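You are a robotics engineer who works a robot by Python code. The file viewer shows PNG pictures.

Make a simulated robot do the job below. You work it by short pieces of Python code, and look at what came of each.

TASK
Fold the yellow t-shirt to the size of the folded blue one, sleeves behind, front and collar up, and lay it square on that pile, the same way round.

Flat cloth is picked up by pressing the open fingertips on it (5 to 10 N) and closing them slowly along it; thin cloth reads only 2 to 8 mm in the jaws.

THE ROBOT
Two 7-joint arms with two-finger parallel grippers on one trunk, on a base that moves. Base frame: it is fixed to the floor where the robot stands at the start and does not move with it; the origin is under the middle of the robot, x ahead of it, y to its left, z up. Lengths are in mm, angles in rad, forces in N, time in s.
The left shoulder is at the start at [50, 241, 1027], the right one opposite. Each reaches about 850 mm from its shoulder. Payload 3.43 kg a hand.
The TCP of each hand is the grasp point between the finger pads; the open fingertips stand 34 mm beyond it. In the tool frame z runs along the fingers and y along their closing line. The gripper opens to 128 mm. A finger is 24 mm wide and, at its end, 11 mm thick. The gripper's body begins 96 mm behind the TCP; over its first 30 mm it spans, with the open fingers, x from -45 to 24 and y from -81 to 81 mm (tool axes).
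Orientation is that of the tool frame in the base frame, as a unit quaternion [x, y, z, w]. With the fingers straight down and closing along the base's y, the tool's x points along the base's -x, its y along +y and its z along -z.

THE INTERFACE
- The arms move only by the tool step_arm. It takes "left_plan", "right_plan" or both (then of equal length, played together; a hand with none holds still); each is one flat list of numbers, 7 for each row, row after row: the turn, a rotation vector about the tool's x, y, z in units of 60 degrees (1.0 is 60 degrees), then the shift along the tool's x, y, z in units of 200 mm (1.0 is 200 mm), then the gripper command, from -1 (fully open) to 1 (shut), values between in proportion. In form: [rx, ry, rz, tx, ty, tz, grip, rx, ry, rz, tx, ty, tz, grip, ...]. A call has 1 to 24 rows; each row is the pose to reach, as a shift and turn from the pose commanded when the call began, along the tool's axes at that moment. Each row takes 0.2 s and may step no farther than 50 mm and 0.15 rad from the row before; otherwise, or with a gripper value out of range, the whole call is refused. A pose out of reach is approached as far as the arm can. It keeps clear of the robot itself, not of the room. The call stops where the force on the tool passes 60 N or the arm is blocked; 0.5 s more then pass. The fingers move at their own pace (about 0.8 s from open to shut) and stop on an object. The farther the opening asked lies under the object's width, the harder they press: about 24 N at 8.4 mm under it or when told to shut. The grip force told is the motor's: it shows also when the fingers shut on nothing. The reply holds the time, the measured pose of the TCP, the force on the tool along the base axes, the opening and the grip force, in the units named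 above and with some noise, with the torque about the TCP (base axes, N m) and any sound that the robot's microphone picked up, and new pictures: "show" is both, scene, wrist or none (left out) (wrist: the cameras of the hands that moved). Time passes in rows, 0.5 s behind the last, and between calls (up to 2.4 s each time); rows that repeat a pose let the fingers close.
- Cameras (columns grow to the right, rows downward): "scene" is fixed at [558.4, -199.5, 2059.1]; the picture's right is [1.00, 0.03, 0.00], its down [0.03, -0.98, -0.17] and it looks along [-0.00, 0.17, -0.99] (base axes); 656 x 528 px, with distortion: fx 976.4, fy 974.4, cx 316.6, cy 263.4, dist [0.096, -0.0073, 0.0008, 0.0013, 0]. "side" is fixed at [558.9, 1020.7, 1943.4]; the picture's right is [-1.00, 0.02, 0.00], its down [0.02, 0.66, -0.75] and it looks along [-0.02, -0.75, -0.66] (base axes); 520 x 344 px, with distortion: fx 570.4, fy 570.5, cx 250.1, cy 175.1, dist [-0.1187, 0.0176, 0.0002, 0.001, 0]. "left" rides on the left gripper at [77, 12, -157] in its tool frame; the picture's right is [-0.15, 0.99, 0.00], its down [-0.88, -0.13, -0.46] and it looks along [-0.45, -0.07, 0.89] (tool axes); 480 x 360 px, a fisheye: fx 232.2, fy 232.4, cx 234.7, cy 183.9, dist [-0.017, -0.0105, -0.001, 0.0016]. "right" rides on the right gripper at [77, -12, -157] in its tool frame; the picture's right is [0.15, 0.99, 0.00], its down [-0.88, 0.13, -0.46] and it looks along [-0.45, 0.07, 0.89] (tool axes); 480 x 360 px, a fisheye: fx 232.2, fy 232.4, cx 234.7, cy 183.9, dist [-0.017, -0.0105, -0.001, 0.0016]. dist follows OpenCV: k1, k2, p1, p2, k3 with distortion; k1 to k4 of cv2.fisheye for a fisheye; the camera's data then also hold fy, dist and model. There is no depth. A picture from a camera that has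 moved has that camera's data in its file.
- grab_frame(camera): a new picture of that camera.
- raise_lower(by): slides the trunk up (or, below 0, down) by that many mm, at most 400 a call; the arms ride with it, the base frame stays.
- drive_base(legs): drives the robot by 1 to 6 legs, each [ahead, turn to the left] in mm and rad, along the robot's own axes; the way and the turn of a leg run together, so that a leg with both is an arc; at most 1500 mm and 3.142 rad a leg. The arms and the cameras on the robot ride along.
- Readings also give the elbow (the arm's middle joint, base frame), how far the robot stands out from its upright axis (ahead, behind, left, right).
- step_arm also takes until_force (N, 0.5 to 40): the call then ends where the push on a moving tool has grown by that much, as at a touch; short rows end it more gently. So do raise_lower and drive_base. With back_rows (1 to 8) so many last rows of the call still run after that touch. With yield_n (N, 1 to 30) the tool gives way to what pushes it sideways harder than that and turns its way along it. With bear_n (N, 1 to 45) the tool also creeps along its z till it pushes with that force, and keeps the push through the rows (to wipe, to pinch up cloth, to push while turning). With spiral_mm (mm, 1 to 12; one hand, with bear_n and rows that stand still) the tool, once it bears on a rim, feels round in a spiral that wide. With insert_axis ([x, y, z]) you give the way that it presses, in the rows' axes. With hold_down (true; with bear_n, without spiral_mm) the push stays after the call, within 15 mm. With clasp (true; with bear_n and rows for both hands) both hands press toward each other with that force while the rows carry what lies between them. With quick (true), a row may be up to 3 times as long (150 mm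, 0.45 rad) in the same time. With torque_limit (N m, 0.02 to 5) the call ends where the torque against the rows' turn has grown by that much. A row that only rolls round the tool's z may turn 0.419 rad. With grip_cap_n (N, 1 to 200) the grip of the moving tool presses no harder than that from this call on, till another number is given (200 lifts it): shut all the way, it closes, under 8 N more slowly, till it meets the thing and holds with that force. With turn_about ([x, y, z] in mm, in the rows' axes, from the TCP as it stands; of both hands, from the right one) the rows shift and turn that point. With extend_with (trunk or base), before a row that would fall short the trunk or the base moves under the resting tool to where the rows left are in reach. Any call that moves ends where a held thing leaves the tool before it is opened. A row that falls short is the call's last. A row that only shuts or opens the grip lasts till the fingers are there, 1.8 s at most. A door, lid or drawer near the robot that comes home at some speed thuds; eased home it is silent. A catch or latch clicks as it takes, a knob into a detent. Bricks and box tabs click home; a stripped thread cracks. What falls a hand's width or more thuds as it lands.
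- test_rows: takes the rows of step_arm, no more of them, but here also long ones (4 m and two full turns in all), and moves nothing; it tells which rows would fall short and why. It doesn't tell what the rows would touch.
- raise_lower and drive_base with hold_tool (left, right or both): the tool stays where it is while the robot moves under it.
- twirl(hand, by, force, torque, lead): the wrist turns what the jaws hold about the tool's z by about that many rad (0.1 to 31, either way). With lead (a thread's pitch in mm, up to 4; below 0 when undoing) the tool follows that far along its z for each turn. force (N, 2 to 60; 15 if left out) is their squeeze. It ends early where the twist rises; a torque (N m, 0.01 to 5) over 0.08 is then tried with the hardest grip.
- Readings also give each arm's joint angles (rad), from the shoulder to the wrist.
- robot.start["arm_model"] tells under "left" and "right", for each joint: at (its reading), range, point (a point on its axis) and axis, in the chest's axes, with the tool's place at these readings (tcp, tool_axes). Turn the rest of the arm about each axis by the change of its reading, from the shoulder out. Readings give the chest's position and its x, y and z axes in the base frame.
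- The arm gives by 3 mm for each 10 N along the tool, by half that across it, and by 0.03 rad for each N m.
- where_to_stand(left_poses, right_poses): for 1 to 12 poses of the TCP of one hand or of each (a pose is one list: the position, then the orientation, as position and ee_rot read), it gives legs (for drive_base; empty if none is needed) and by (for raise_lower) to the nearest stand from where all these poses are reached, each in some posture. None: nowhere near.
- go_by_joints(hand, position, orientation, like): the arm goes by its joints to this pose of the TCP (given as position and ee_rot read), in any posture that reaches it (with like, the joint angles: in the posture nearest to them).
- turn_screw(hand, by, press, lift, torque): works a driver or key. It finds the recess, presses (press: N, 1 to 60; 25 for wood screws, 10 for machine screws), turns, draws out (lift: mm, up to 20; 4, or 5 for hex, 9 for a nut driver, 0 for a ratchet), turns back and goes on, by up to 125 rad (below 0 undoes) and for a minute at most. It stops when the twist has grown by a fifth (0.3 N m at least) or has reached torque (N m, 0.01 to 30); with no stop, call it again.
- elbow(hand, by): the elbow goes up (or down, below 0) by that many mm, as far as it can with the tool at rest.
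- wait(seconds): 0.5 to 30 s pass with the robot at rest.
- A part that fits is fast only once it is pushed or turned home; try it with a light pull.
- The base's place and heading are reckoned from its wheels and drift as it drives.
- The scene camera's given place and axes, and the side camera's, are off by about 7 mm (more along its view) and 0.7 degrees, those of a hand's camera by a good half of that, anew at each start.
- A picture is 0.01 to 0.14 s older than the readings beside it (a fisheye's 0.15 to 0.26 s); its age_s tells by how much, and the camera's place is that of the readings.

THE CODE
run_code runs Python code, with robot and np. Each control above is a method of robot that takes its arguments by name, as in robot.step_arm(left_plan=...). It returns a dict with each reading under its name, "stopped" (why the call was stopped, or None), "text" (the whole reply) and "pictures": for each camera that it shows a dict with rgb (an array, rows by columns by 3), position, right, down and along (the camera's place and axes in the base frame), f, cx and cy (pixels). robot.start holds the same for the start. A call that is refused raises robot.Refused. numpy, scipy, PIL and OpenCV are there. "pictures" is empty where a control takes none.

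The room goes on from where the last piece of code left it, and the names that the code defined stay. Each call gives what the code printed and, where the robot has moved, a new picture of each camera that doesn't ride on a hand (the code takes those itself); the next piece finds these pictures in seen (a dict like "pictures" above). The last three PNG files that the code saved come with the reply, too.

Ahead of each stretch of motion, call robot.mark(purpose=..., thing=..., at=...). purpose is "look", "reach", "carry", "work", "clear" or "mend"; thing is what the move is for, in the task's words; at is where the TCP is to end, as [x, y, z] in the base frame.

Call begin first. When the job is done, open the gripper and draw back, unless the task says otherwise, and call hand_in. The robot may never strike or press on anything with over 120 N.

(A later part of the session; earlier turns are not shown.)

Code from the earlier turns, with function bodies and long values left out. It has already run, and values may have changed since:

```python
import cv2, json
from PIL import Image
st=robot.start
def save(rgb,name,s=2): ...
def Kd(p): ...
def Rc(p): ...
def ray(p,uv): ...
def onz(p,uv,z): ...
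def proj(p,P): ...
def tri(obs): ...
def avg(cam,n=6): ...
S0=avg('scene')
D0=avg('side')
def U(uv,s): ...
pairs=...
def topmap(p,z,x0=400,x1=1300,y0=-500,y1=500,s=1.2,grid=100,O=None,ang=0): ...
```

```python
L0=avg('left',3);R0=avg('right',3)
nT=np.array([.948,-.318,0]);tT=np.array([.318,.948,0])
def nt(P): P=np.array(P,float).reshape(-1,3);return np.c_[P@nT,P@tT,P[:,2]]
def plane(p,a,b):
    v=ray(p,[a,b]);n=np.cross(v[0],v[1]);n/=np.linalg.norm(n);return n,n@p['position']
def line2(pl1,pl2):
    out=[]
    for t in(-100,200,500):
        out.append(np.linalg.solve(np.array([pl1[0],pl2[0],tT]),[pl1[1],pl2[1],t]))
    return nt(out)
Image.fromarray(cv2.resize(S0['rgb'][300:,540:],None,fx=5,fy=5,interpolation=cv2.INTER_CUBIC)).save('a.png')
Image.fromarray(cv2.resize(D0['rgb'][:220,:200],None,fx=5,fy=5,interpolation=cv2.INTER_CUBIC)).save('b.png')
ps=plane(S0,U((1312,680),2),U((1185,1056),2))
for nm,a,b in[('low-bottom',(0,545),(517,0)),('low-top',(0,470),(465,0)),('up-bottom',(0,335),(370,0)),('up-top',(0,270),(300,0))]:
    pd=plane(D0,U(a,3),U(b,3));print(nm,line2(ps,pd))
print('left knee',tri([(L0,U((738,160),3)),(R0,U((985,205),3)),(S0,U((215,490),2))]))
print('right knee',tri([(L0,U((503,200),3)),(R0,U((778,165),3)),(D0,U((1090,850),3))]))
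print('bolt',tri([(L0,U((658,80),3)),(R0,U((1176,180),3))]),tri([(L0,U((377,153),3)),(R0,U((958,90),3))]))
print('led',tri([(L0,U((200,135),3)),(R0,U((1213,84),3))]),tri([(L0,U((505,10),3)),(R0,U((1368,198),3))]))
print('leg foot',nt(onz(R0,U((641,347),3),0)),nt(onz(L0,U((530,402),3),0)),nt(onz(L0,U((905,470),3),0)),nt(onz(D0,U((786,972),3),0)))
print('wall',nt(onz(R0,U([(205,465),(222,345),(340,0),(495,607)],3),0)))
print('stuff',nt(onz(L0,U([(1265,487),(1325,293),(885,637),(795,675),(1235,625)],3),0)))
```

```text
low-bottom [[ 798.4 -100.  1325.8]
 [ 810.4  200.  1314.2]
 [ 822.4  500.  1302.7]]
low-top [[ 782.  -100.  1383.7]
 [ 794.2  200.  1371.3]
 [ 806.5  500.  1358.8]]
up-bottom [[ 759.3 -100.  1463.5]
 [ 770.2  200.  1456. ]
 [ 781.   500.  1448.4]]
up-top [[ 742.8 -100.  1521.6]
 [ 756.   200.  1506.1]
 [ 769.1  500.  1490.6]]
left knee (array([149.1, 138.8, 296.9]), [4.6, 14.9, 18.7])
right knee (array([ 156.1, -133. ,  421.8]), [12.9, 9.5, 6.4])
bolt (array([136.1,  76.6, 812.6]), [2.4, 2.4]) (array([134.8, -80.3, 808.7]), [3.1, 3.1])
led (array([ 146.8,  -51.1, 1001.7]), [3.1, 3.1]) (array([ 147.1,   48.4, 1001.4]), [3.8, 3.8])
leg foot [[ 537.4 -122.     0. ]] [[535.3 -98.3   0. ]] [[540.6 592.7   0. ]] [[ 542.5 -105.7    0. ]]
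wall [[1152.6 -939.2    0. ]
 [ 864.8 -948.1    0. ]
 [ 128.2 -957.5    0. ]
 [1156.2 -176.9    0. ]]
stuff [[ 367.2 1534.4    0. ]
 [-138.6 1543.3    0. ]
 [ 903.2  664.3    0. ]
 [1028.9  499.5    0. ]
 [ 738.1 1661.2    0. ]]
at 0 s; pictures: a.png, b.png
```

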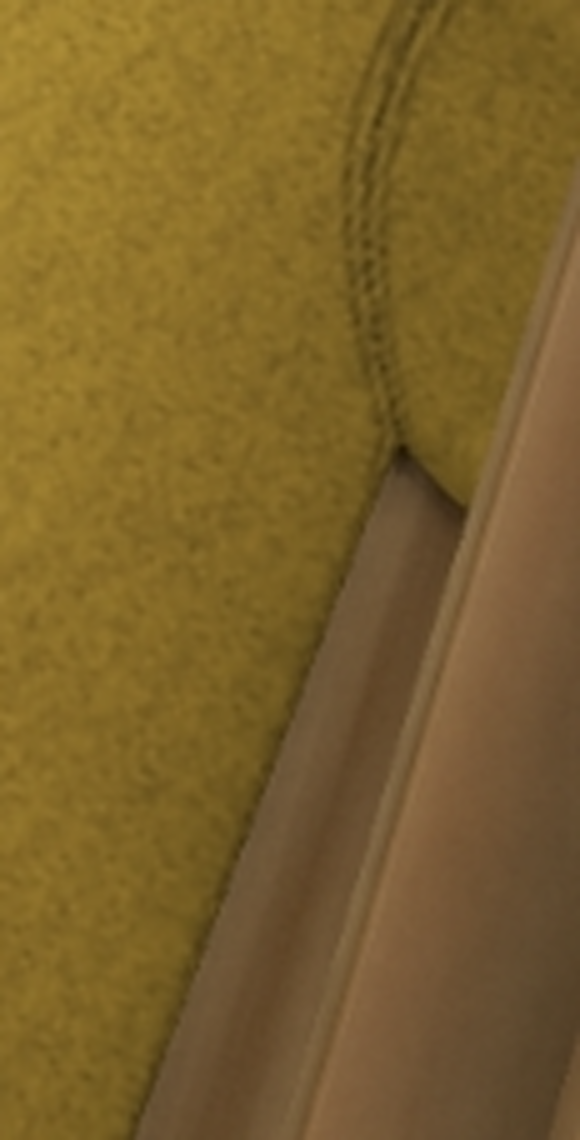

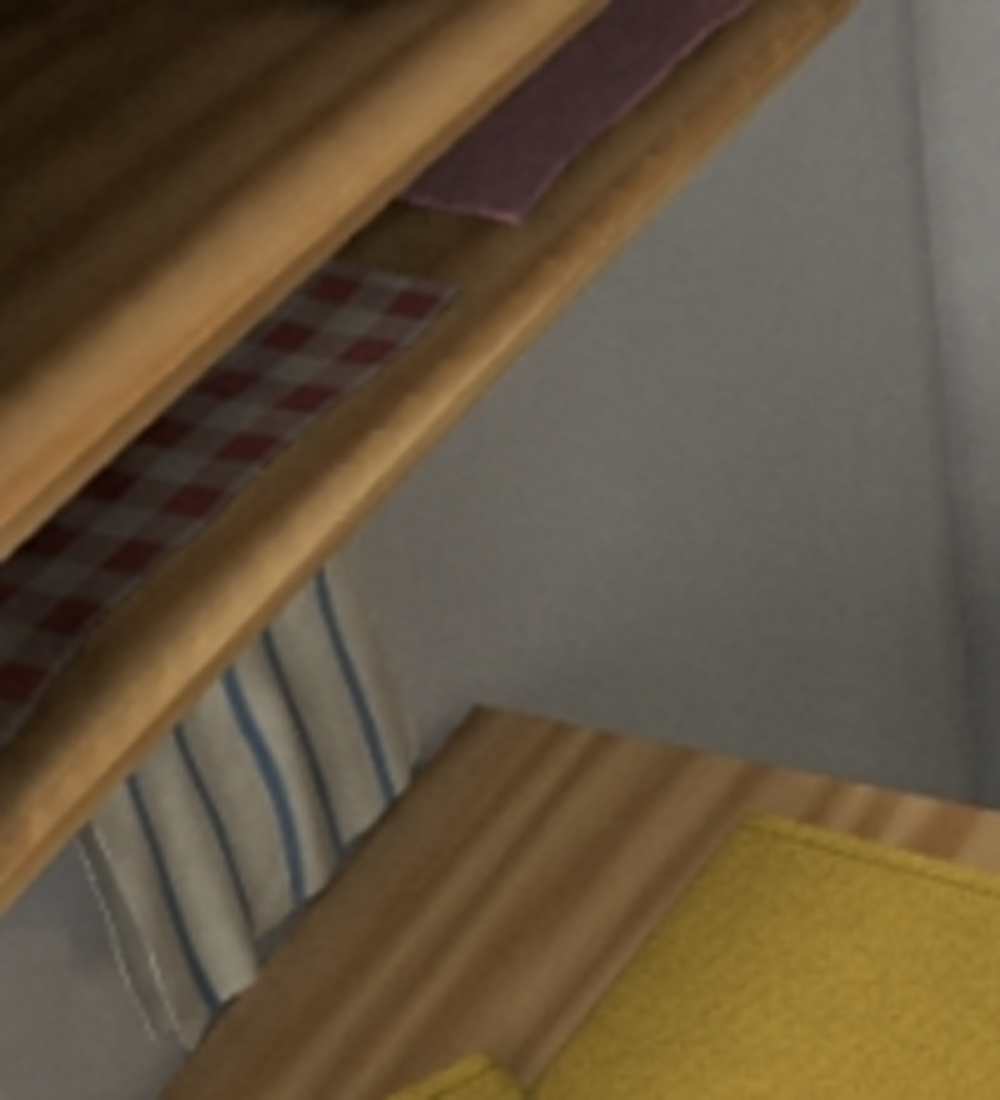

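```python
from scipy.spatial.transform import Rotation as Rot, Slerp
from scipy.optimize import least_squares
AM=st['arm_model']
def fk(h,q,full=False):
    m=AM[h];R=np.eye(3);p=np.zeros(3);pts=[]
    for i in range(7):
        a=np.array(m['axis'][i],float);a/=np.linalg.norm(a);c=np.array(m['point'][i])
        pts.append(R@c+p)
        Ri=Rot.from_rotvec(a*(q[i]-m['at'][i])).as_matrix()
        p=R@(c-Ri@c)+p;R=R@Ri
    T=R@np.array(m['tcp'])+p;A=R@np.array(m['tool_axes']).T
    return (T,A,np.array(pts)) if full else (T,A)
def Rz(a): return Rot.from_rotvec([0,0,a]).as_matrix()
def ik(h,P,R,stand,q0=None,zc=1027.4):
    Rb=Rz(stand[2]);o=np.array([stand[0],stand[1],zc]);Pl=Rb.T@(P-o);Rl=Rb.T@R
    lo,hi=np.array(AM[h]['range']).T;q0=np.array(AM[h]['at'] if q0 is None else q0)
    def f(q):
        T,A=fk(h,q);return np.r_[T-Pl,200*Rot.from_matrix(A@Rl.T).as_rotvec(),.5*(q-q0)]
    r=least_squares(f,np.clip(q0,lo+.06,hi-.06),bounds=(lo+.05,hi-.05))
    pts=fk(h,r.x,True)[2]
    return r.x,np.linalg.norm(r.fun[:6]),np.linalg.norm(pts[5]-pts[1]),pts@Rb.T+o
# shirt frame
O=np.array([696.5,-312.,0]);AS=np.radians(-22.2);eu=Rz(AS)[:,0];ev=Rz(AS)[:,1];ez=np.array([0,0,1.])
def W(u,v,z): return O+u*eu+v*ev+z*ez
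def uvz(P): P=np.array(P,float).reshape(-1,3)-O;return np.c_[P@eu,P@ev,P[:,2]]
Rdown=np.diag([-1.,1,-1])
def ori(yaw,lean_u=0,lean_v=0):
    "yaw (deg) from the default in the shirt frame; the hand leans toward +u, +v by the given degrees"
    return Rot.from_rotvec(np.radians(lean_u)*ev-np.radians(lean_v)*eu).as_matrix()@Rz(AS+np.radians(yaw))@Rdown
def stand(n,t,th): p=n*nT+t*tT;return (p[0],p[1],np.radians(th)-0.3236)
ZT=762
def chk(h,tip,R,s):
    q,e,d,pts=ik(h,tip-34*R[:,2],R,s);print(h,'err %.1f reach %.0f'%(e,d),np.round(q,2).tolist(),'elbow',nt(pts[3])[0])
for s in[stand(280,160,-4),stand(290,170,-8)]:
    print(s)
    chk('left',W(-205,315,ZT),ori(90),s);chk('right',W(-135,20,ZT),ori(-90),s)
    chk('left',W(15,315,ZT+20),ori(90,35),s);chk('right',W(-50,20,ZT+20),ori(-90,40),s)
for s in[stand(335,170,-12),stand(335,150,-8)]:
    print(s)
    chk('left',W(212,320,ZT),ori(90),s);chk('right',W(145,20,ZT),ori(-90),s)
    chk('left',W(-15,320,ZT+20),ori(90,-40),s);chk('right',W(50,20,ZT+20),ori(-90,-40),s)
a=topmap(S0,763,-320,320,-60,520,1.8,50,O,AS);b=topmap(D0,763,-320,320,-60,520,1.8,50,O,AS)
Image.fromarray(a).save('a.png');Image.fromarray(b).save('b.png')
Image.fromarray(cv2.resize(D0['rgb'][170:,320:],None,fx=5,fy=5,interpolation=cv2.INTER_CUBIC)).save('c.png')
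```

```text
(np.float64(316.32), np.float64(62.64), np.float64(-0.39341317007977317))
left err 0.0 reach 270 [1.9, 0.61, -1.87, 2.36, -1.45, 1.31, 0.12] elbow [ 609.4  542.1 1107.4]
right err 0.0 reach 315 [-0.87, 2.48, 0.78, 2.19, -1.26, 1.04, -0.35] elbow [ 503.  -276.9 1179.7]
left err 11.7 reach 609 [1.66, -0.12, -2.52, 0.29, -0.44, 1.96, -1.25] elbow [ 649.3  327.9 1038. ]
right err 82.8 reach 472 [-1.1, 2.52, 0.87, 1.51, -0.74, 1.46, -0.94] elbow [ 538.5 -269.5 1133.4]
(np.float64(328.97999999999996), np.float64(68.94), np.float64(-0.46322634015954633))
left err 0.0 reach 251 [1.9, 0.65, -1.86, 2.43, -1.46, 1.32, 0.24] elbow [ 641.6  537.  1105.2]
right err 0.0 reach 322 [-0.91, 2.52, 0.83, 2.16, -1.26, 1.05, -0.39] elbow [ 493.4 -273.5 1176.6]
left err 0.0 reach 602 [1.65, 0.05, -2.11, 0.48, -0.78, 1.96, -1.1] elbow [ 680.1  357.8 1042.8]
right err 95.9 reach 464 [-1.1, 2.52, 0.91, 1.55, -0.77, 1.43, -0.95] elbow [ 518.  -276.1 1134.1]
(np.float64(371.64), np.float64(54.629999999999995), np.float64(-0.5330395102393195))
left err 0.0 reach 581 [1.71, 0.28, -1.93, 0.76, -1.24, 1.45, -0.98] elbow [ 742.6  397.7 1062.2]
right err 102.4 reach 447 [-1.1, 2.52, 0.94, 1.63, -1.22, 0.88, -0.88] elbow [ 531.3 -290.6 1134.6]
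left err 19.9 reach 241 [1.26, 0.66, -1.44, 2.46, -2.41, 1.96, 0.19] elbow [710.7 514.2 951. ]
right err 2.1 reach 307 [-1.1, 2.52, 0.92, 2.22, -2.28, 1.01, 0.16] elbow [ 531.3 -290.9 1134.2]
(np.float64(365.28), np.float64(35.66999999999999), np.float64(-0.46322634015954633))
left err 0.0 reach 593 [1.68, 0.17, -1.92, 0.62, -1.24, 1.47, -1.08] elbow [ 727.3  373.4 1054.9]
right err 85.9 reach 451 [-1.1, 2.52, 0.93, 1.62, -1.21, 0.93, -0.83] elbow [ 563.  -295.9 1134.5]
left err 17.4 reach 241 [1.11, 0.66, -1.29, 2.46, -2.5, 1.96, 0.01] elbow [672.2 523.6 918.7]
right err 0.0 reach 293 [-1.1, 2.5, 0.92, 2.27, -2.29, 1.09, 0.24] elbow [ 560.8 -298.7 1133.4]
at 0 s; pictures: a.png, b.png, c.png
```

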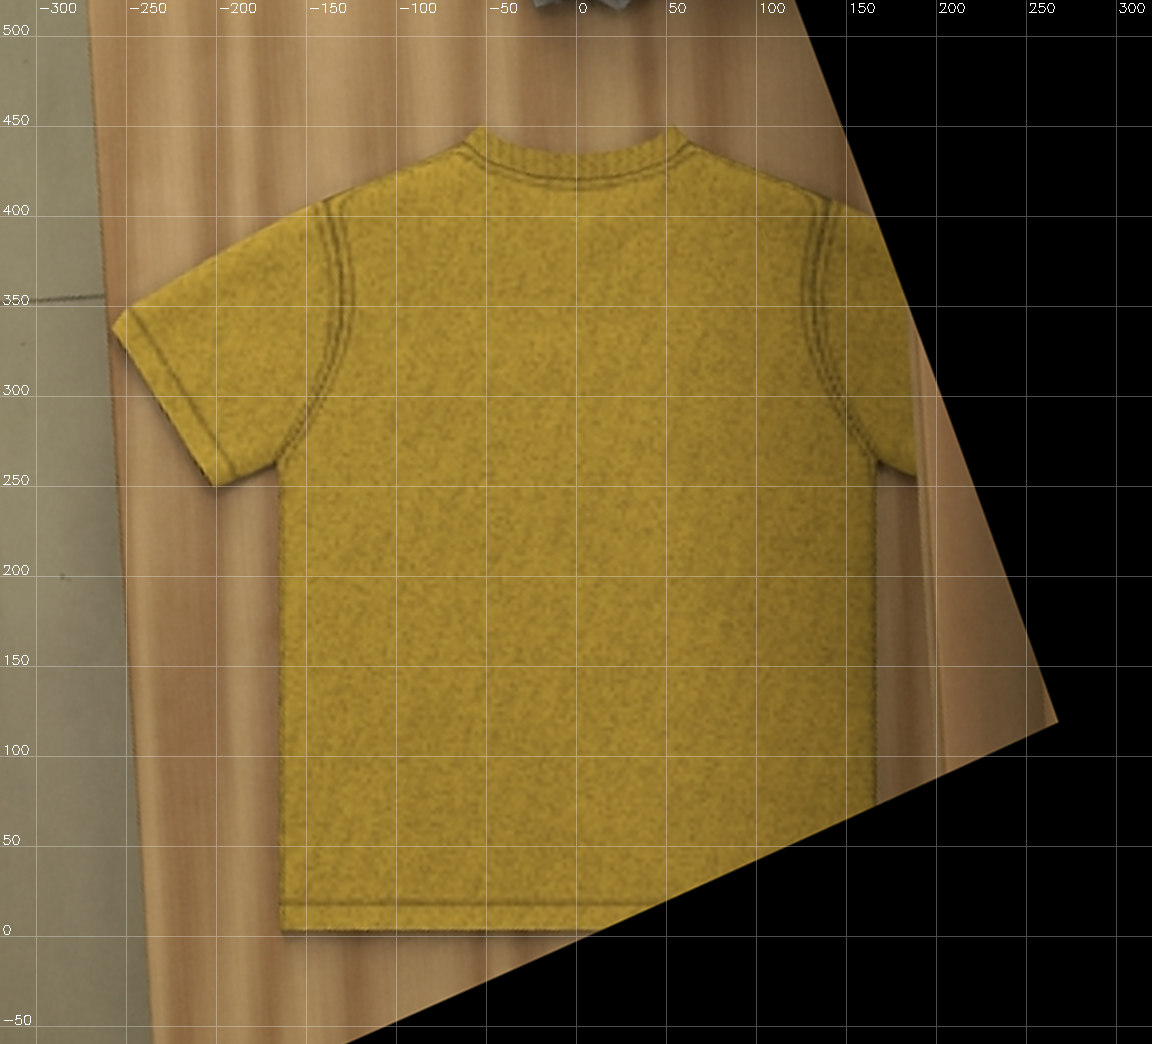

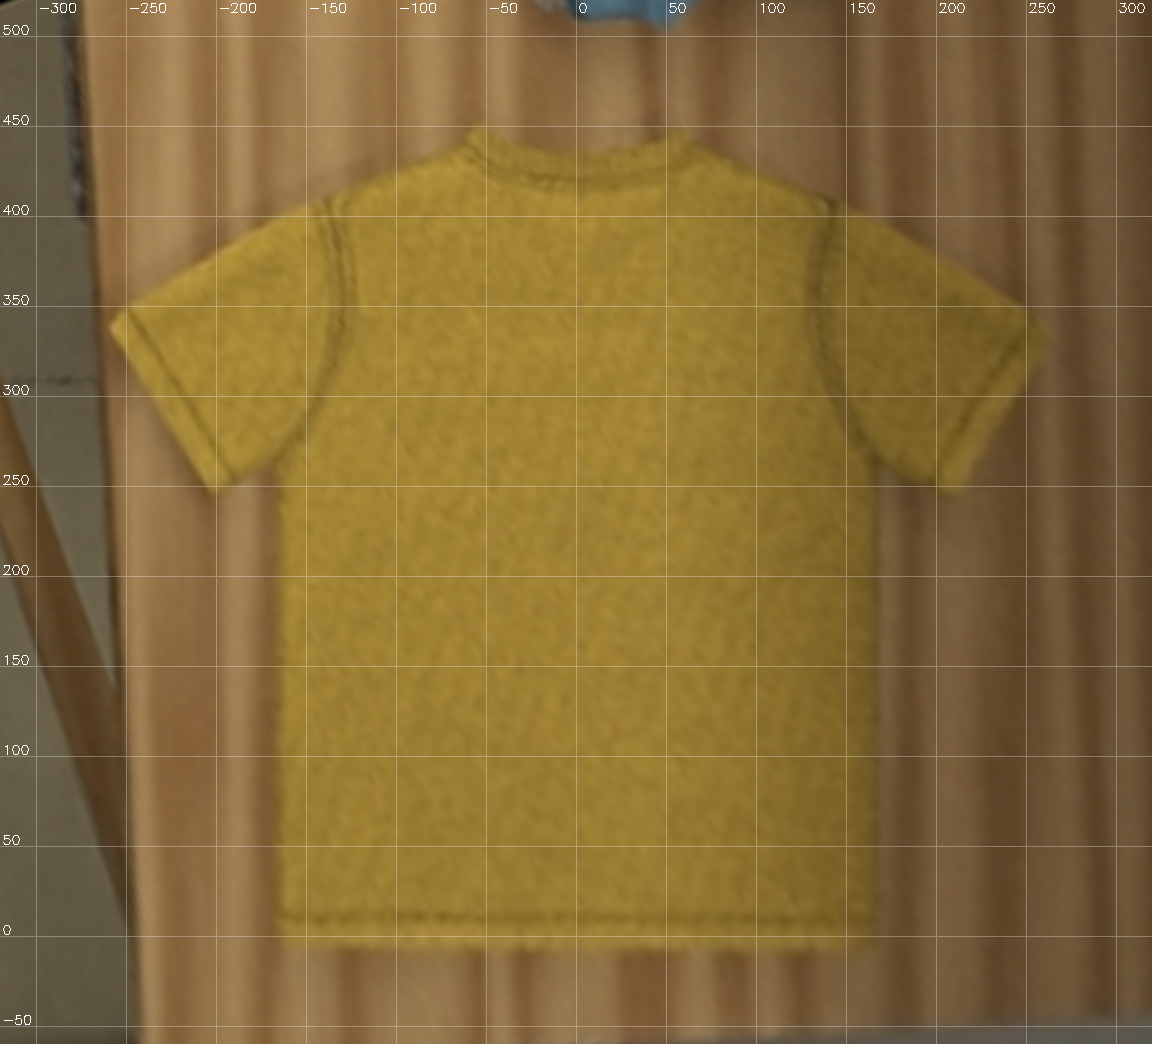

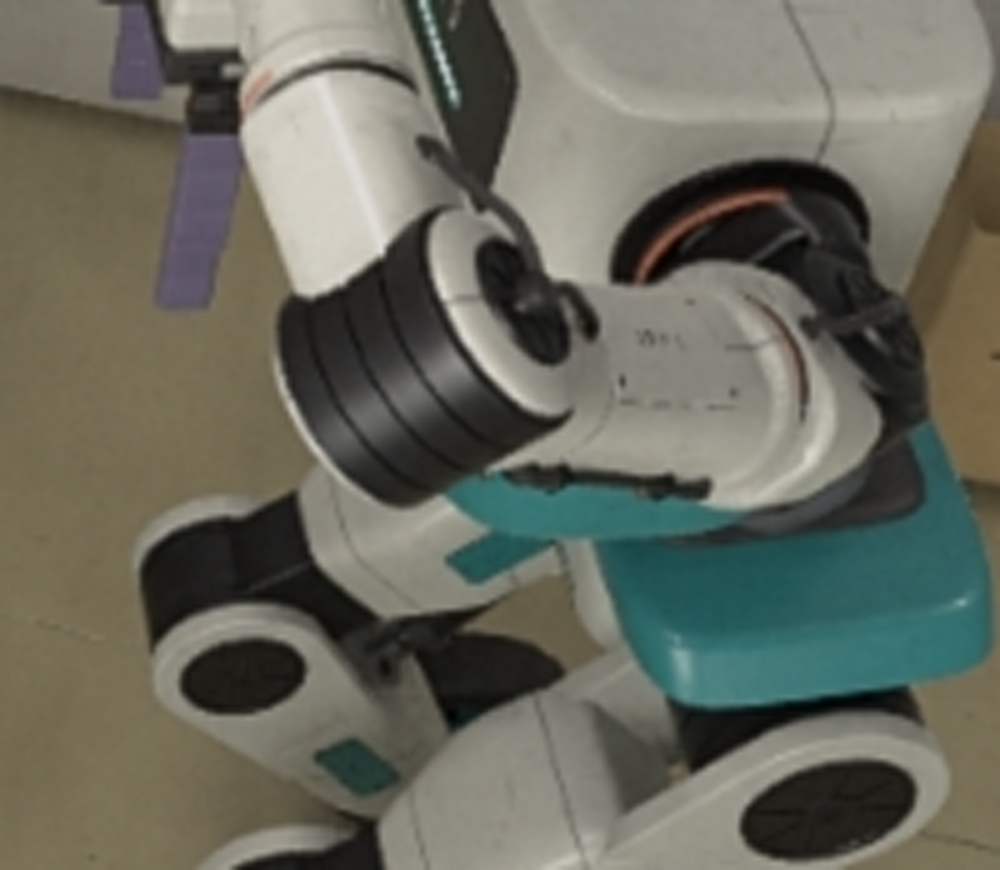

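```python
rng=np.random.default_rng(0)
s=stand(275,160,-10)
R=ori(-90);P=W(-145,20,ZT+120)-34*R[:,2]
sol=[]
for i in range(25):
    q0=np.array([2.2,.6,rng.uniform(-2.4,2.4),1.9,rng.uniform(-2.5,2.5),rng.uniform(-1.7,1.7),rng.uniform(-2,2)])
    q,e,d,pts=ik('right',P,R,s,q0,1100)
    if e<1: sol.append(q);print(np.round(q,2).tolist(),nt(pts[3])[0])
```

```text
[2.19, 0.63, -2.09, 2.09, -1.19, 1.24, -0.41] [ 467.9 -290.6 1242.4]
[1.3, 0.64, -1.08, 2.09, -1.6, 1.96, -0.29] [ 500.5 -298.9 1039.6]
[2.54, 0.35, -2.52, 2.09, -0.82, 0.88, -0.68] [ 444.  -211.8 1333.6]
[1.86, 0.72, -1.72, 2.09, -1.36, 1.5, -0.33] [ 482.4 -313.9 1168. ]
[2.54, 0.35, -2.52, 2.09, -0.82, 0.88, -0.68] [ 444.  -211.8 1333.6]
[1.73, 0.73, -1.57, 2.09, 1.73, -1.6, 2.83] [ 487.2 -316.4 1139. ]
[1.69, 0.73, -1.52, 2.09, -1.43, 1.64, -0.31] [ 488.7 -316.5 1129.5]
[1.94, 0.71, -1.81, 2.09, -1.32, 1.44, -0.35] [ 479.1 -310.6 1186.1]
[2.24, 0.61, -2.15, 2.09, -1.16, 1.19, -0.44] [ 465.1 -283.7 1255.1]
[2.54, 0.35, -2.52, 2.09, 2.32, -0.88, 2.47] [ 444.  -211.7 1333.7]
[2.54, 0.35, -2.52, 2.09, 2.32, -0.88, 2.47] [ 444.  -211.7 1333.7]
at 0 s; pictures: none, as the robot has not moved
```

```python
qN={'left':np.array([2.1,.55,-1.9,2.1,-1.2,1.3,0.]),'right':np.array([2.1,.65,-2.0,2.09,-1.24,1.3,-.39])}
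qa=np.array(st['right_joint angles'])
for f in np.linspace(0,1,9):
    T,A,pts=fk('right',qa+(qN['right']-qa)*f,True);print(T+[0,0,1027],pts[3]+[0,0,1027],np.round(A[:,2],2).tolist())
def chk(h,tip,R,s,zc=1027.4,nm=''):
    q,e,d,pts=ik(h,tip-34*R[:,2],R,s,qN[h],zc);print(' ',nm,h,'err %.1f reach %.0f'%(e,d),np.round(q,2).tolist(),'elbow',nt(pts[3])[0]);return pts
for zc in(1027,1110):
    print('zc',zc)
    s=stand(270,160,-10)
    chk('left',W(-216,318,ZT),ori(90),s,zc,'g1');chk('right',W(-147,20,ZT),ori(-90),s,zc,'g1')
    s=stand(345,147,-10)
    chk('left',W(12,318,ZT+20),ori(90,35),s,zc,'r1');chk('right',W(-50,20,ZT+20),ori(-90,42),s,zc,'r1')
    chk('left',W(218,318,ZT),ori(90),s,zc,'g2');chk('right',W(147,20,ZT),ori(-90),s,zc,'g2')
    chk('left',W(-12,318,ZT+20),ori(90,-30),s,zc,'r2');chk('right',W(50,20,ZT+20),ori(-90,-42),s,zc,'r2')
```

```text
[ 317.9 -195.  1041.8] [ 171.6 -451.5 1220.5] [0.0, 0.0, -1.0]
[ 334.4 -279.1 1042.2] [  98.7 -496.9 1196.5] [0.1, 0.09, -0.99]
[ 337.8 -333.2 1017.5] [  54.  -530.2 1140.6] [0.16, 0.24, -0.96]
[ 347.6 -338.3  976. ] [  49.7 -548.4 1073. ] [0.18, 0.42, -0.89]
[ 365.3 -293.8  938.2] [  85.4 -549.6 1017.7] [0.13, 0.56, -0.82]
[ 376.2 -219.5  913.7] [ 147.6 -534.3  994.6] [0.02, 0.61, -0.79]
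[ 370.6 -148.2  893.2] [ 214.4 -504.4 1013.2] [-0.08, 0.53, -0.84]
[ 360.6 -114.1  864.8] [ 263.1 -463.2 1069.7] [-0.1, 0.32, -0.94]
[ 370.4 -139.2  839.1] [ 276.8 -414.2 1150. ] [-0.01, -0.0, -1.0]
zc 1027
  g1 left err 0.0 reach 242 [2.05, 0.71, -2.03, 2.46, -1.43, 1.21, 0.18] elbow [ 613.1  535.3 1134.2]
  g1 right err 0.0 reach 339 [2.02, 0.64, -2.06, 2.1, -1.35, 1.22, -0.35] elbow [ 481.4 -295.8 1131.4]
  r1 left err 0.0 reach 531 [1.69, 0.45, -1.88, 1.17, -0.93, 1.81, -0.77] elbow [ 738.   442.7 1056.3]
  r1 right err 0.0 reach 542 [1.67, 0.26, -1.93, 1.09, -0.87, 1.9, -0.88] elbow [ 640.2 -213.3 1051.3]
  g2 left err 0.0 reach 580 [1.72, 0.27, -1.95, 0.77, -1.23, 1.44, -1.01] elbow [ 744.2  388.4 1063.8]
  g2 right err 0.0 reach 556 [1.77, 0.21, -1.97, 0.99, -1.21, 1.39, -0.98] elbow [ 642.3 -197.3 1079.6]
  r2 left err 5.7 reach 241 [2.1, 0.68, -2.14, 2.46, -1.99, 1.28, 0.38] elbow [ 686.9  515.4 1145.6]
  r2 right err 0.0 reach 287 [1.84, 0.68, -2.03, 2.3, -2.38, 1.24, 0.16] elbow [ 562.6 -320.1 1085.8]
zc 1110
  g1 left err 0.0 reach 254 [1.82, 0.65, -2.16, 2.41, -1.77, 1.14, 0.29] elbow [ 639.   517.8 1161.3]
  g1 right err 0.0 reach 348 [1.85, 0.59, -2.16, 2.06, -1.56, 1.09, -0.28] elbow [ 505.3 -287.9 1171.9]
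  r1 left err 0.0 reach 541 [1.55, 0.41, -1.93, 1.1, -1.0, 1.69, -0.84] elbow [ 741.5  431.2 1097.9]
  r1 right err 0.0 reach 555 [1.52, 0.22, -1.98, 1.0, -0.95, 1.8, -0.96] elbow [ 645.3 -200.1 1087.8]
  g2 left err 0.0 reach 585 [1.57, 0.25, -1.97, 0.72, -1.26, 1.31, -1.03] elbow [ 746.6  379.3 1102.8]
  g2 right err 0.0 reach 562 [1.63, 0.18, -2.02, 0.94, -1.26, 1.26, -0.98] elbow [ 649.1 -190.7 1118.6]
  r2 left err 0.0 reach 251 [1.76, 0.68, -2.18, 2.43, -2.37, 1.35, 0.48] elbow [ 713.2  511.3 1146. ]
  r2 right err 0.0 reach 310 [1.6, 0.64, -2.09, 2.21, -2.65, 1.23, 0.24] elbow [ 576.9 -313.7 1108.6]
at 0 s; pictures: none, as the robot has not moved
```

```python
last=dict(st)
def rep(r,extra=False):
    global last
    last={**last,**{k:v for k,v in r.items() if k!='pictures'}}
    print('t',r.get('t'),'stopped',r.get('stopped'),'base',r.get('robot x, y, heading'),'chest z',r.get('chest position',[0,0,0])[2])
    for h in('left','right'):
        if h+'_position' in r:
            P,R=pose(h);print(' ',h,'tip uvz',uvz(P+34*R[:,2])[0],'F',r[h+'_ft_force'],'w',r[h+'_gripper_width'],'gf',r[h+'_gripper_force'],'q',r[h+'_joint angles'],'elb',r[h+'_elbow'])
    if extra: print(r['text'])
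    return r
def pose(h): return np.array(last[h+'_position'],float),Rot.from_quat(last[h+'_ee_rot']).as_matrix()
def tip(h): P,R=pose(h);return P+34*R[:,2]
def rows(h,path):
    "path: list of (fingertip point, R, opening)"
    P0,R0=pose(h);out=[]
    for T,R,w in path:
        P=T-34*R[:,2]
        out+=list(Rot.from_matrix(R0.T@R).as_rotvec()/np.radians(60))+list(R0.T@(P-P0)/200)+[float(np.clip(1-w/64,-1,1))]
    return [float(x) for x in out]
def arcs(b,legs):
    x,y,a=b
    for d,t in legs:
        c=d if abs(t)<1e-6 else 2*d/t*np.sin(t/2)
        x+=c*np.cos(a+t/2);y+=c*np.sin(a+t/2);a+=t
    return np.array([x,y,a])
print('right knee hub',[ (lambda v:D0['position']+v*((y-D0['position'][1])/v[1]))(ray(D0,(368.6,305.2))[0]) for y in(-80,-100)])
P1=np.array(stand(270,185,-10));b0=np.array(st['robot x, y, heading'])
R=ori(-90);P=W(-147,20,ZT+115)-34*R[:,2]
Rrel=Rz(b0[2]-P1[2]);Pn=Rrel@(P-[P1[0],P1[1],0])+[b0[0],b0[1],0];Rn=Rrel@R
q,e,d,pts=ik('right',Pn,Rn,b0,qN['right'],1102);print(Pn,q,e)
robot.mark(purpose='reach',thing='yellow t-shirt',at=P.tolist())
rep(robot.raise_lower(by=75))
rep(robot.go_by_joints(hand='right',position=Pn.tolist(),orientation=Rot.from_matrix(Rn).as_quat().tolist(),like=q.tolist()),True)
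```

```text
right knee hub [array([139.2, -80. , 380.6]), array([ 131.6, -100. ,  352.2])]
[ 379.1 -162.5  911. ] [ 2.1  0.7 -2.   2.1 -1.3  1.3 -0.5] 0.0001817756146325173
t 1.5 stopped None base [-0.4, 2.7, 0.004] chest z 1102.2
  left tip uvz [-518.2  209.5 1058. ] F [-0.7, -0.7, 0.8] w 128.1 gf 0.1 q [2.22, 0.501, -1.468, 1.967, -0.88, 1.709, -1.593] elb [273.0, 373.0, 1274.0]
  right tip uvz [-394.4  -34.7 1082.3] F [-0.9, -0.3, -0.3] w 128.1 gf 0.1 q [-0.534, 2.335, 1.223, 1.974, -0.771, 1.714, -2.039] elb [172.0, -452.0, 1295.0]
t 7.2 stopped None base [-0.4, 2.7, 0.004] chest z 1102.3
  left tip uvz [-518.2  209.2 1058.8] F [-1.3, -1.8, 0.1] w 128.1 gf 0.1 q [2.225, 0.501, -1.471, 1.965, -0.876, 1.707, -1.595] elb [272.0, 373.0, 1275.1]
  right tip uvz [-350.6   18.1  877.1] F [0.6, -0.2, -0.1] w 128.1 gf 0.0 q [2.058, 0.737, -1.976, 2.093, -1.29, 1.342, -0.435] elb [267.0, -436.0, 1209.0]
t: 7.2
left_position: [295.7, 77.5, 1092.8]
left_ee_rot: [-0.002, 1.0, 0.0, 0.001]
left_ft_force: [-1.3, -1.8, 0.1]
left_torque: [0.25, -0.25, 0.04]
left_gripper_width: 128.1
left_gripper_force: 0.1
left_joint angles: [2.225, 0.501, -1.471, 1.965, -0.876, 1.707, -1.595]
left_elbow: [272.0, 373.0, 1275.1]
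right_position: [378.7, -162.8, 911.1]
right_ee_rot: [0.665, 0.747, 0.001, 0.0]
right_ft_force: [0.6, -0.2, -0.1]
right_torque: [-0.06, 0.01, 0.07]
right_gripper_width: 128.1
right_gripper_force: 0.0
right_joint angles: [2.058, 0.737, -1.976, 2.093, -1.29, 1.342, -0.435]
right_elbow: [267.0, -436.0, 1209.0]
trunk travel left (down, up): [-274.0, 127.0]
robot x, y, heading: [-0.4, 2.7, 0.004]
stands out: [460.0, 280.0, 430.0, 500.0]
chest position: [-0.0, -0.1, 1102.3]
chest axes: [[1.0, 0.0, 0.0], [0.0, 1.0, 0.0001], [0.0, -0.0001, 1.0]]
at 7 s; pictures: scene, side
```

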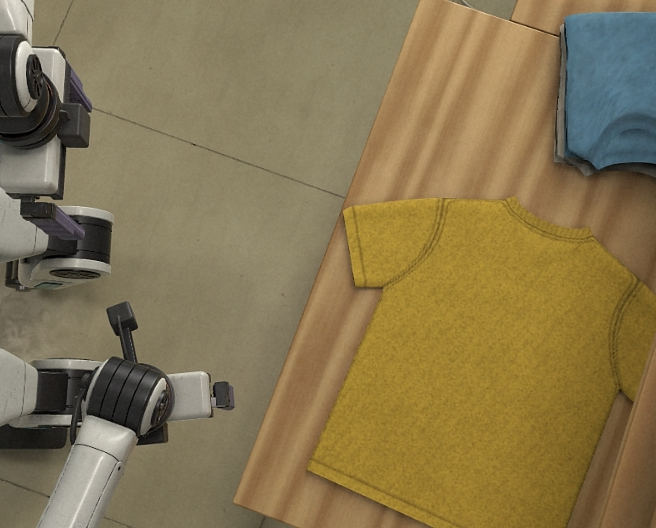

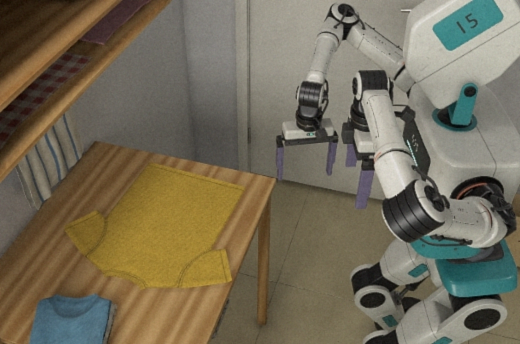

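```python
def fingers(h):
    P,R=pose(h);w=last[h+'_gripper_width'];out=[]
    for s in(-1,1):
        for yy in(w/2,w/2+11):
            for xx in(-12,12): out.append(P+R@np.array([xx,s*yy,34]))
    return np.array(out)
def crop(p,pts,half=40,s=8,c=None):
    uv=proj(p,pts);c=uv.mean(0) if c is None else np.array(c);x0=int(c[0]-half);y0=int(c[1]-half)
    M=np.array([[s,0,-(x0-.5)*s-.5],[0,s,-(y0-.5)*s-.5]],float)
    im=cv2.warpAffine(p['rgb'],M,(2*half*s,2*half*s),flags=cv2.INTER_CUBIC)
    for a in uv: cv2.circle(im,tuple(int(round(x)) for x in M@[a[0],a[1],1]),2,(255,0,0),-1)
    return im
D=avg('side',4);R1=avg('right',3)
Image.fromarray(np.hstack([crop(D,fingers('right')),crop(D,fingers('left'))])).save('a.png')
Image.fromarray(crop(R1,fingers('right'),170,3)).save('b.png')
f=lambda x: arcs(b0,[(60,x[0]),(x[1],0),(60,x[2])])-P1
x=least_squares(lambda x:f(x)*[1,1,300],[.35,210,-.85]).x;legs=[[60,float(x[0])],[float(x[1]),0.],[60,float(x[2])]];print(legs)
r=rep(robot.drive_base(legs=legs));print(nt([r['robot x, y, heading'][0],r['robot x, y, heading'][1],0]),P1,r['text'][-300:])
```

```text
[[60, 0.37437217991761984], [213.75235127047745, 0.0], [60, -0.8765051051170528]]
t 12.2 stopped None base [311.7, 85.9, -0.508] chest z 1102.3
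  left tip uvz [-202.8  267.9 1059. ] F [-1.3, -0.8, 0.6] w 128.1 gf 0.0 q [2.225, 0.499, -1.47, 1.965, -0.876, 1.709, -1.593] elb [733.0, 282.0, 1275.0]
  right tip uvz [-148.2   19.7  876.9] F [-1.1, -0.8, -1.1] w 128.1 gf 0.0 q [2.056, 0.738, -1.974, 2.091, -1.29, 1.344, -0.438] elb [336.0, -423.0, 1208.0]
[[268.2 180.6   0. ]] [314.8  89.5  -0.5] 438]
right_elbow: [336.0, -423.0, 1208.0]
trunk travel left (down, up): [-274.0, 128.0]
robot x, y, heading: [311.7, 85.9, -0.508]
stands out: [460.0, 280.0, 430.0, 500.0]
chest position: [314.3, 88.4, 1102.3]
chest axes: [[0.8744, -0.4852, -0.0002], [0.4852, 0.8744, 0.0002], [0.0001, -0.0003, 1.0]]
at 12 s; pictures: scene, side, a.png, b.png
```

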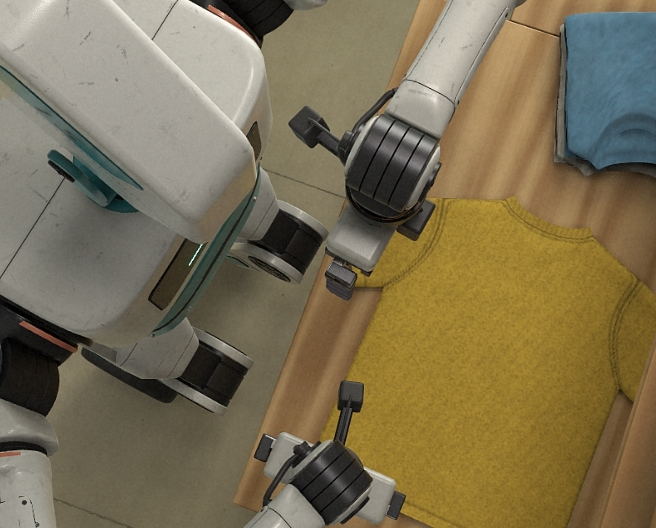

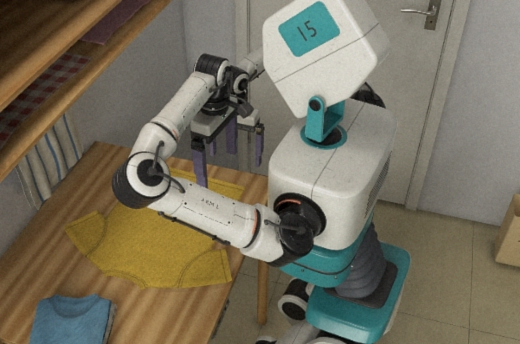

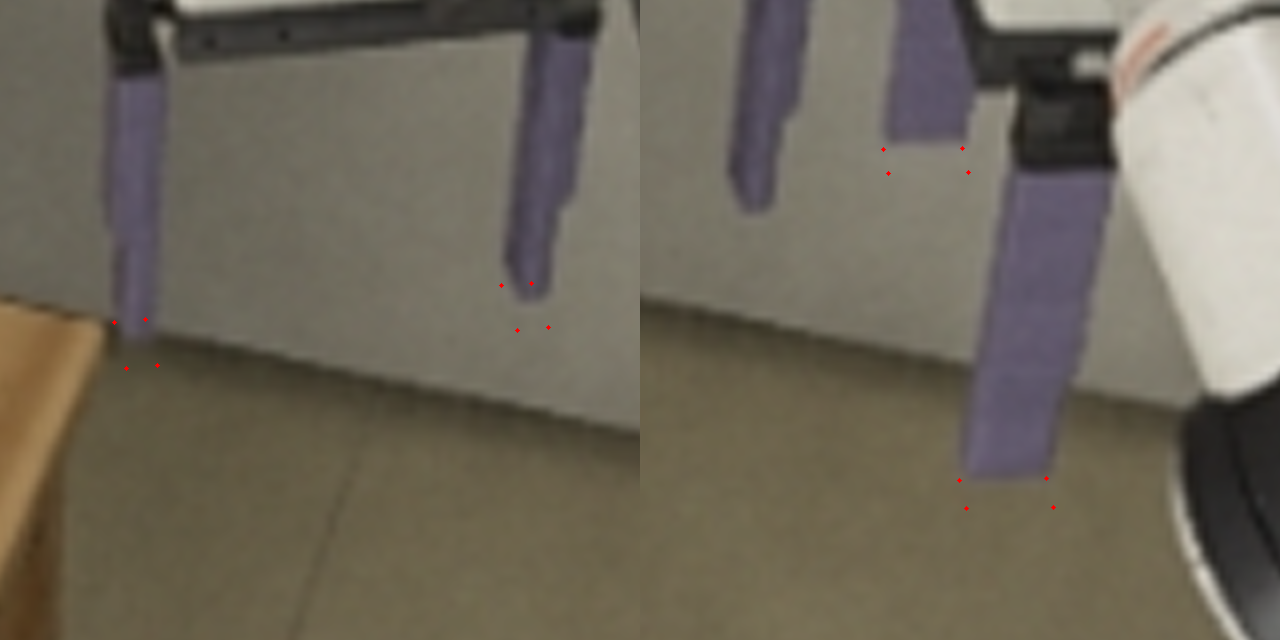

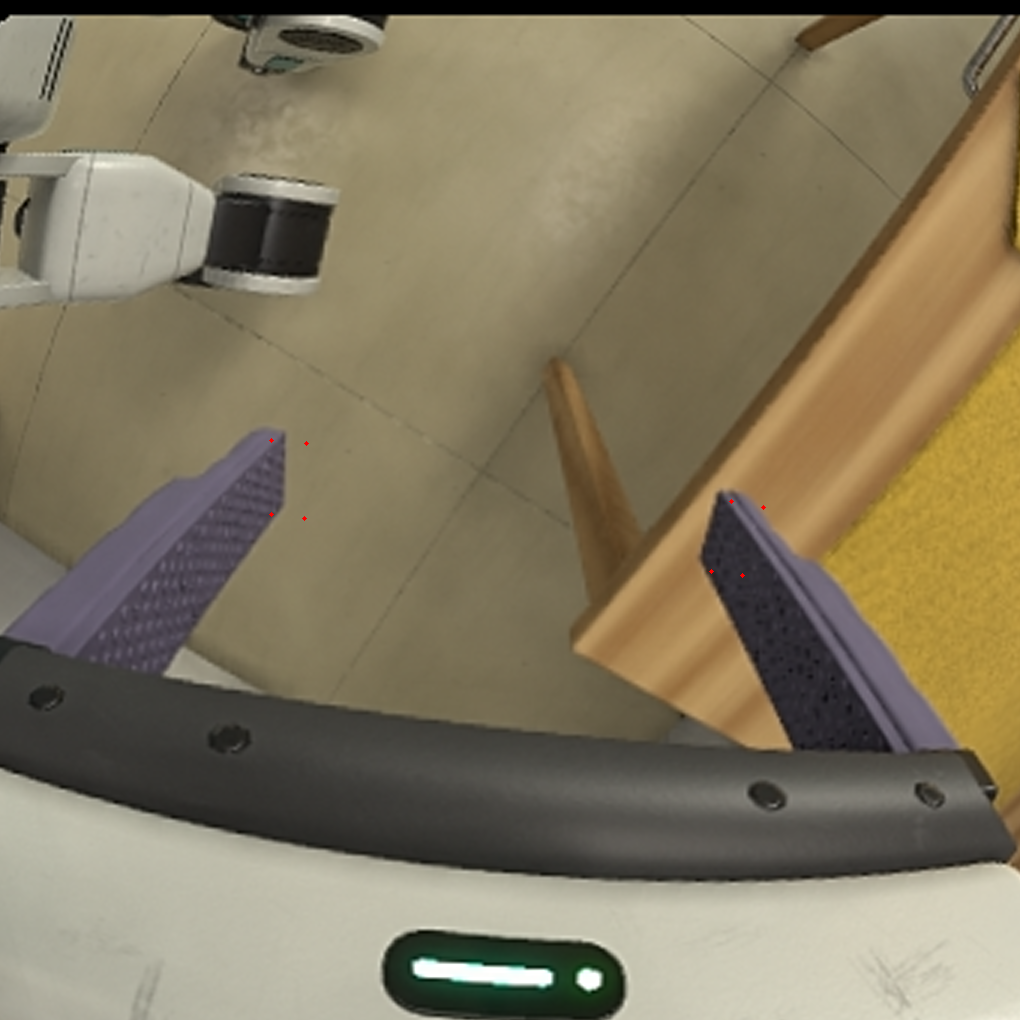

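```python
CAL=[]   # (label, picture, tool pose or None)
def ease(n,a=.25):
    t=np.linspace(0,1,401);v=np.minimum(1,np.minimum(t,1-t)/a+.15);s=np.cumsum(v);s=(s-s[0])/(s[-1]-s[0])
    return np.interp(np.arange(1,n+1)/n,t,s)
def seg(a,b,n,e=True):
    S=Slerp([0,1],Rot.from_matrix([a[1],b[1]]));fs=ease(n) if e else np.arange(1,n+1)/n
    return [(a[0]+(b[0]-a[0])*f,S(min(f,1)).as_matrix(),a[2]+(b[2]-a[2])*f) for f in fs]
def now(h,w=None): return (tip(h),pose(h)[1],last[h+'_gripper_width'] if w is None else w)
def go(L=None,R=None,test=False,**k):
    a={}
    if L is not None:a['left_plan']=rows('left',L)
    if R is not None:a['right_plan']=rows('right',R)
    if test:
        r=robot.test_rows(**a);print(r['text']);return r
    return rep(robot.step_arm(**a,**k))
L=seg(now('left'),(W(-216,318,795),ori(90),40),16);Rr=seg(now('right'),(W(-146,20,795),ori(-90),32),16)
go(L,Rr,test=True)
robot.mark(purpose='reach',thing='yellow t-shirt (near sleeve and hem corner)',at=W(-216,318,829).tolist())
go(L,Rr)
L2=avg('left',3);R2=avg('right',3);D2=avg('side',4);S2=avg('scene',3)
Image.fromarray(crop(L2,fingers('left'),170,3)).save('a.png');Image.fromarray(crop(R2,fingers('right'),170,3)).save('b.png')
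Image.fromarray(np.hstack([crop(D2,fingers('right')),crop(D2,fingers('left'))])).save('c.png')
```

```text
every row is in reach
t 16.0 stopped None base [311.7, 85.9, -0.508] chest z 1103.2
  left tip uvz [-216.3  318.4  794.7] F [-2.0, 0.6, 0.7] w 39.3 gf 0.1 q [2.007, 0.545, -2.155, 2.403, -1.559, 1.07, 0.291] elb [767.0, 281.0, 1209.0]
  right tip uvz [-145.8   20.3  795.1] F [-1.9, 0.2, -0.2] w 31.4 gf 0.2 q [1.885, 0.702, -2.066, 2.079, -1.492, 1.208, -0.386] elb [360.0, -426.0, 1171.0]
at 16 s; pictures: scene, side, a.png, b.png, c.png
```

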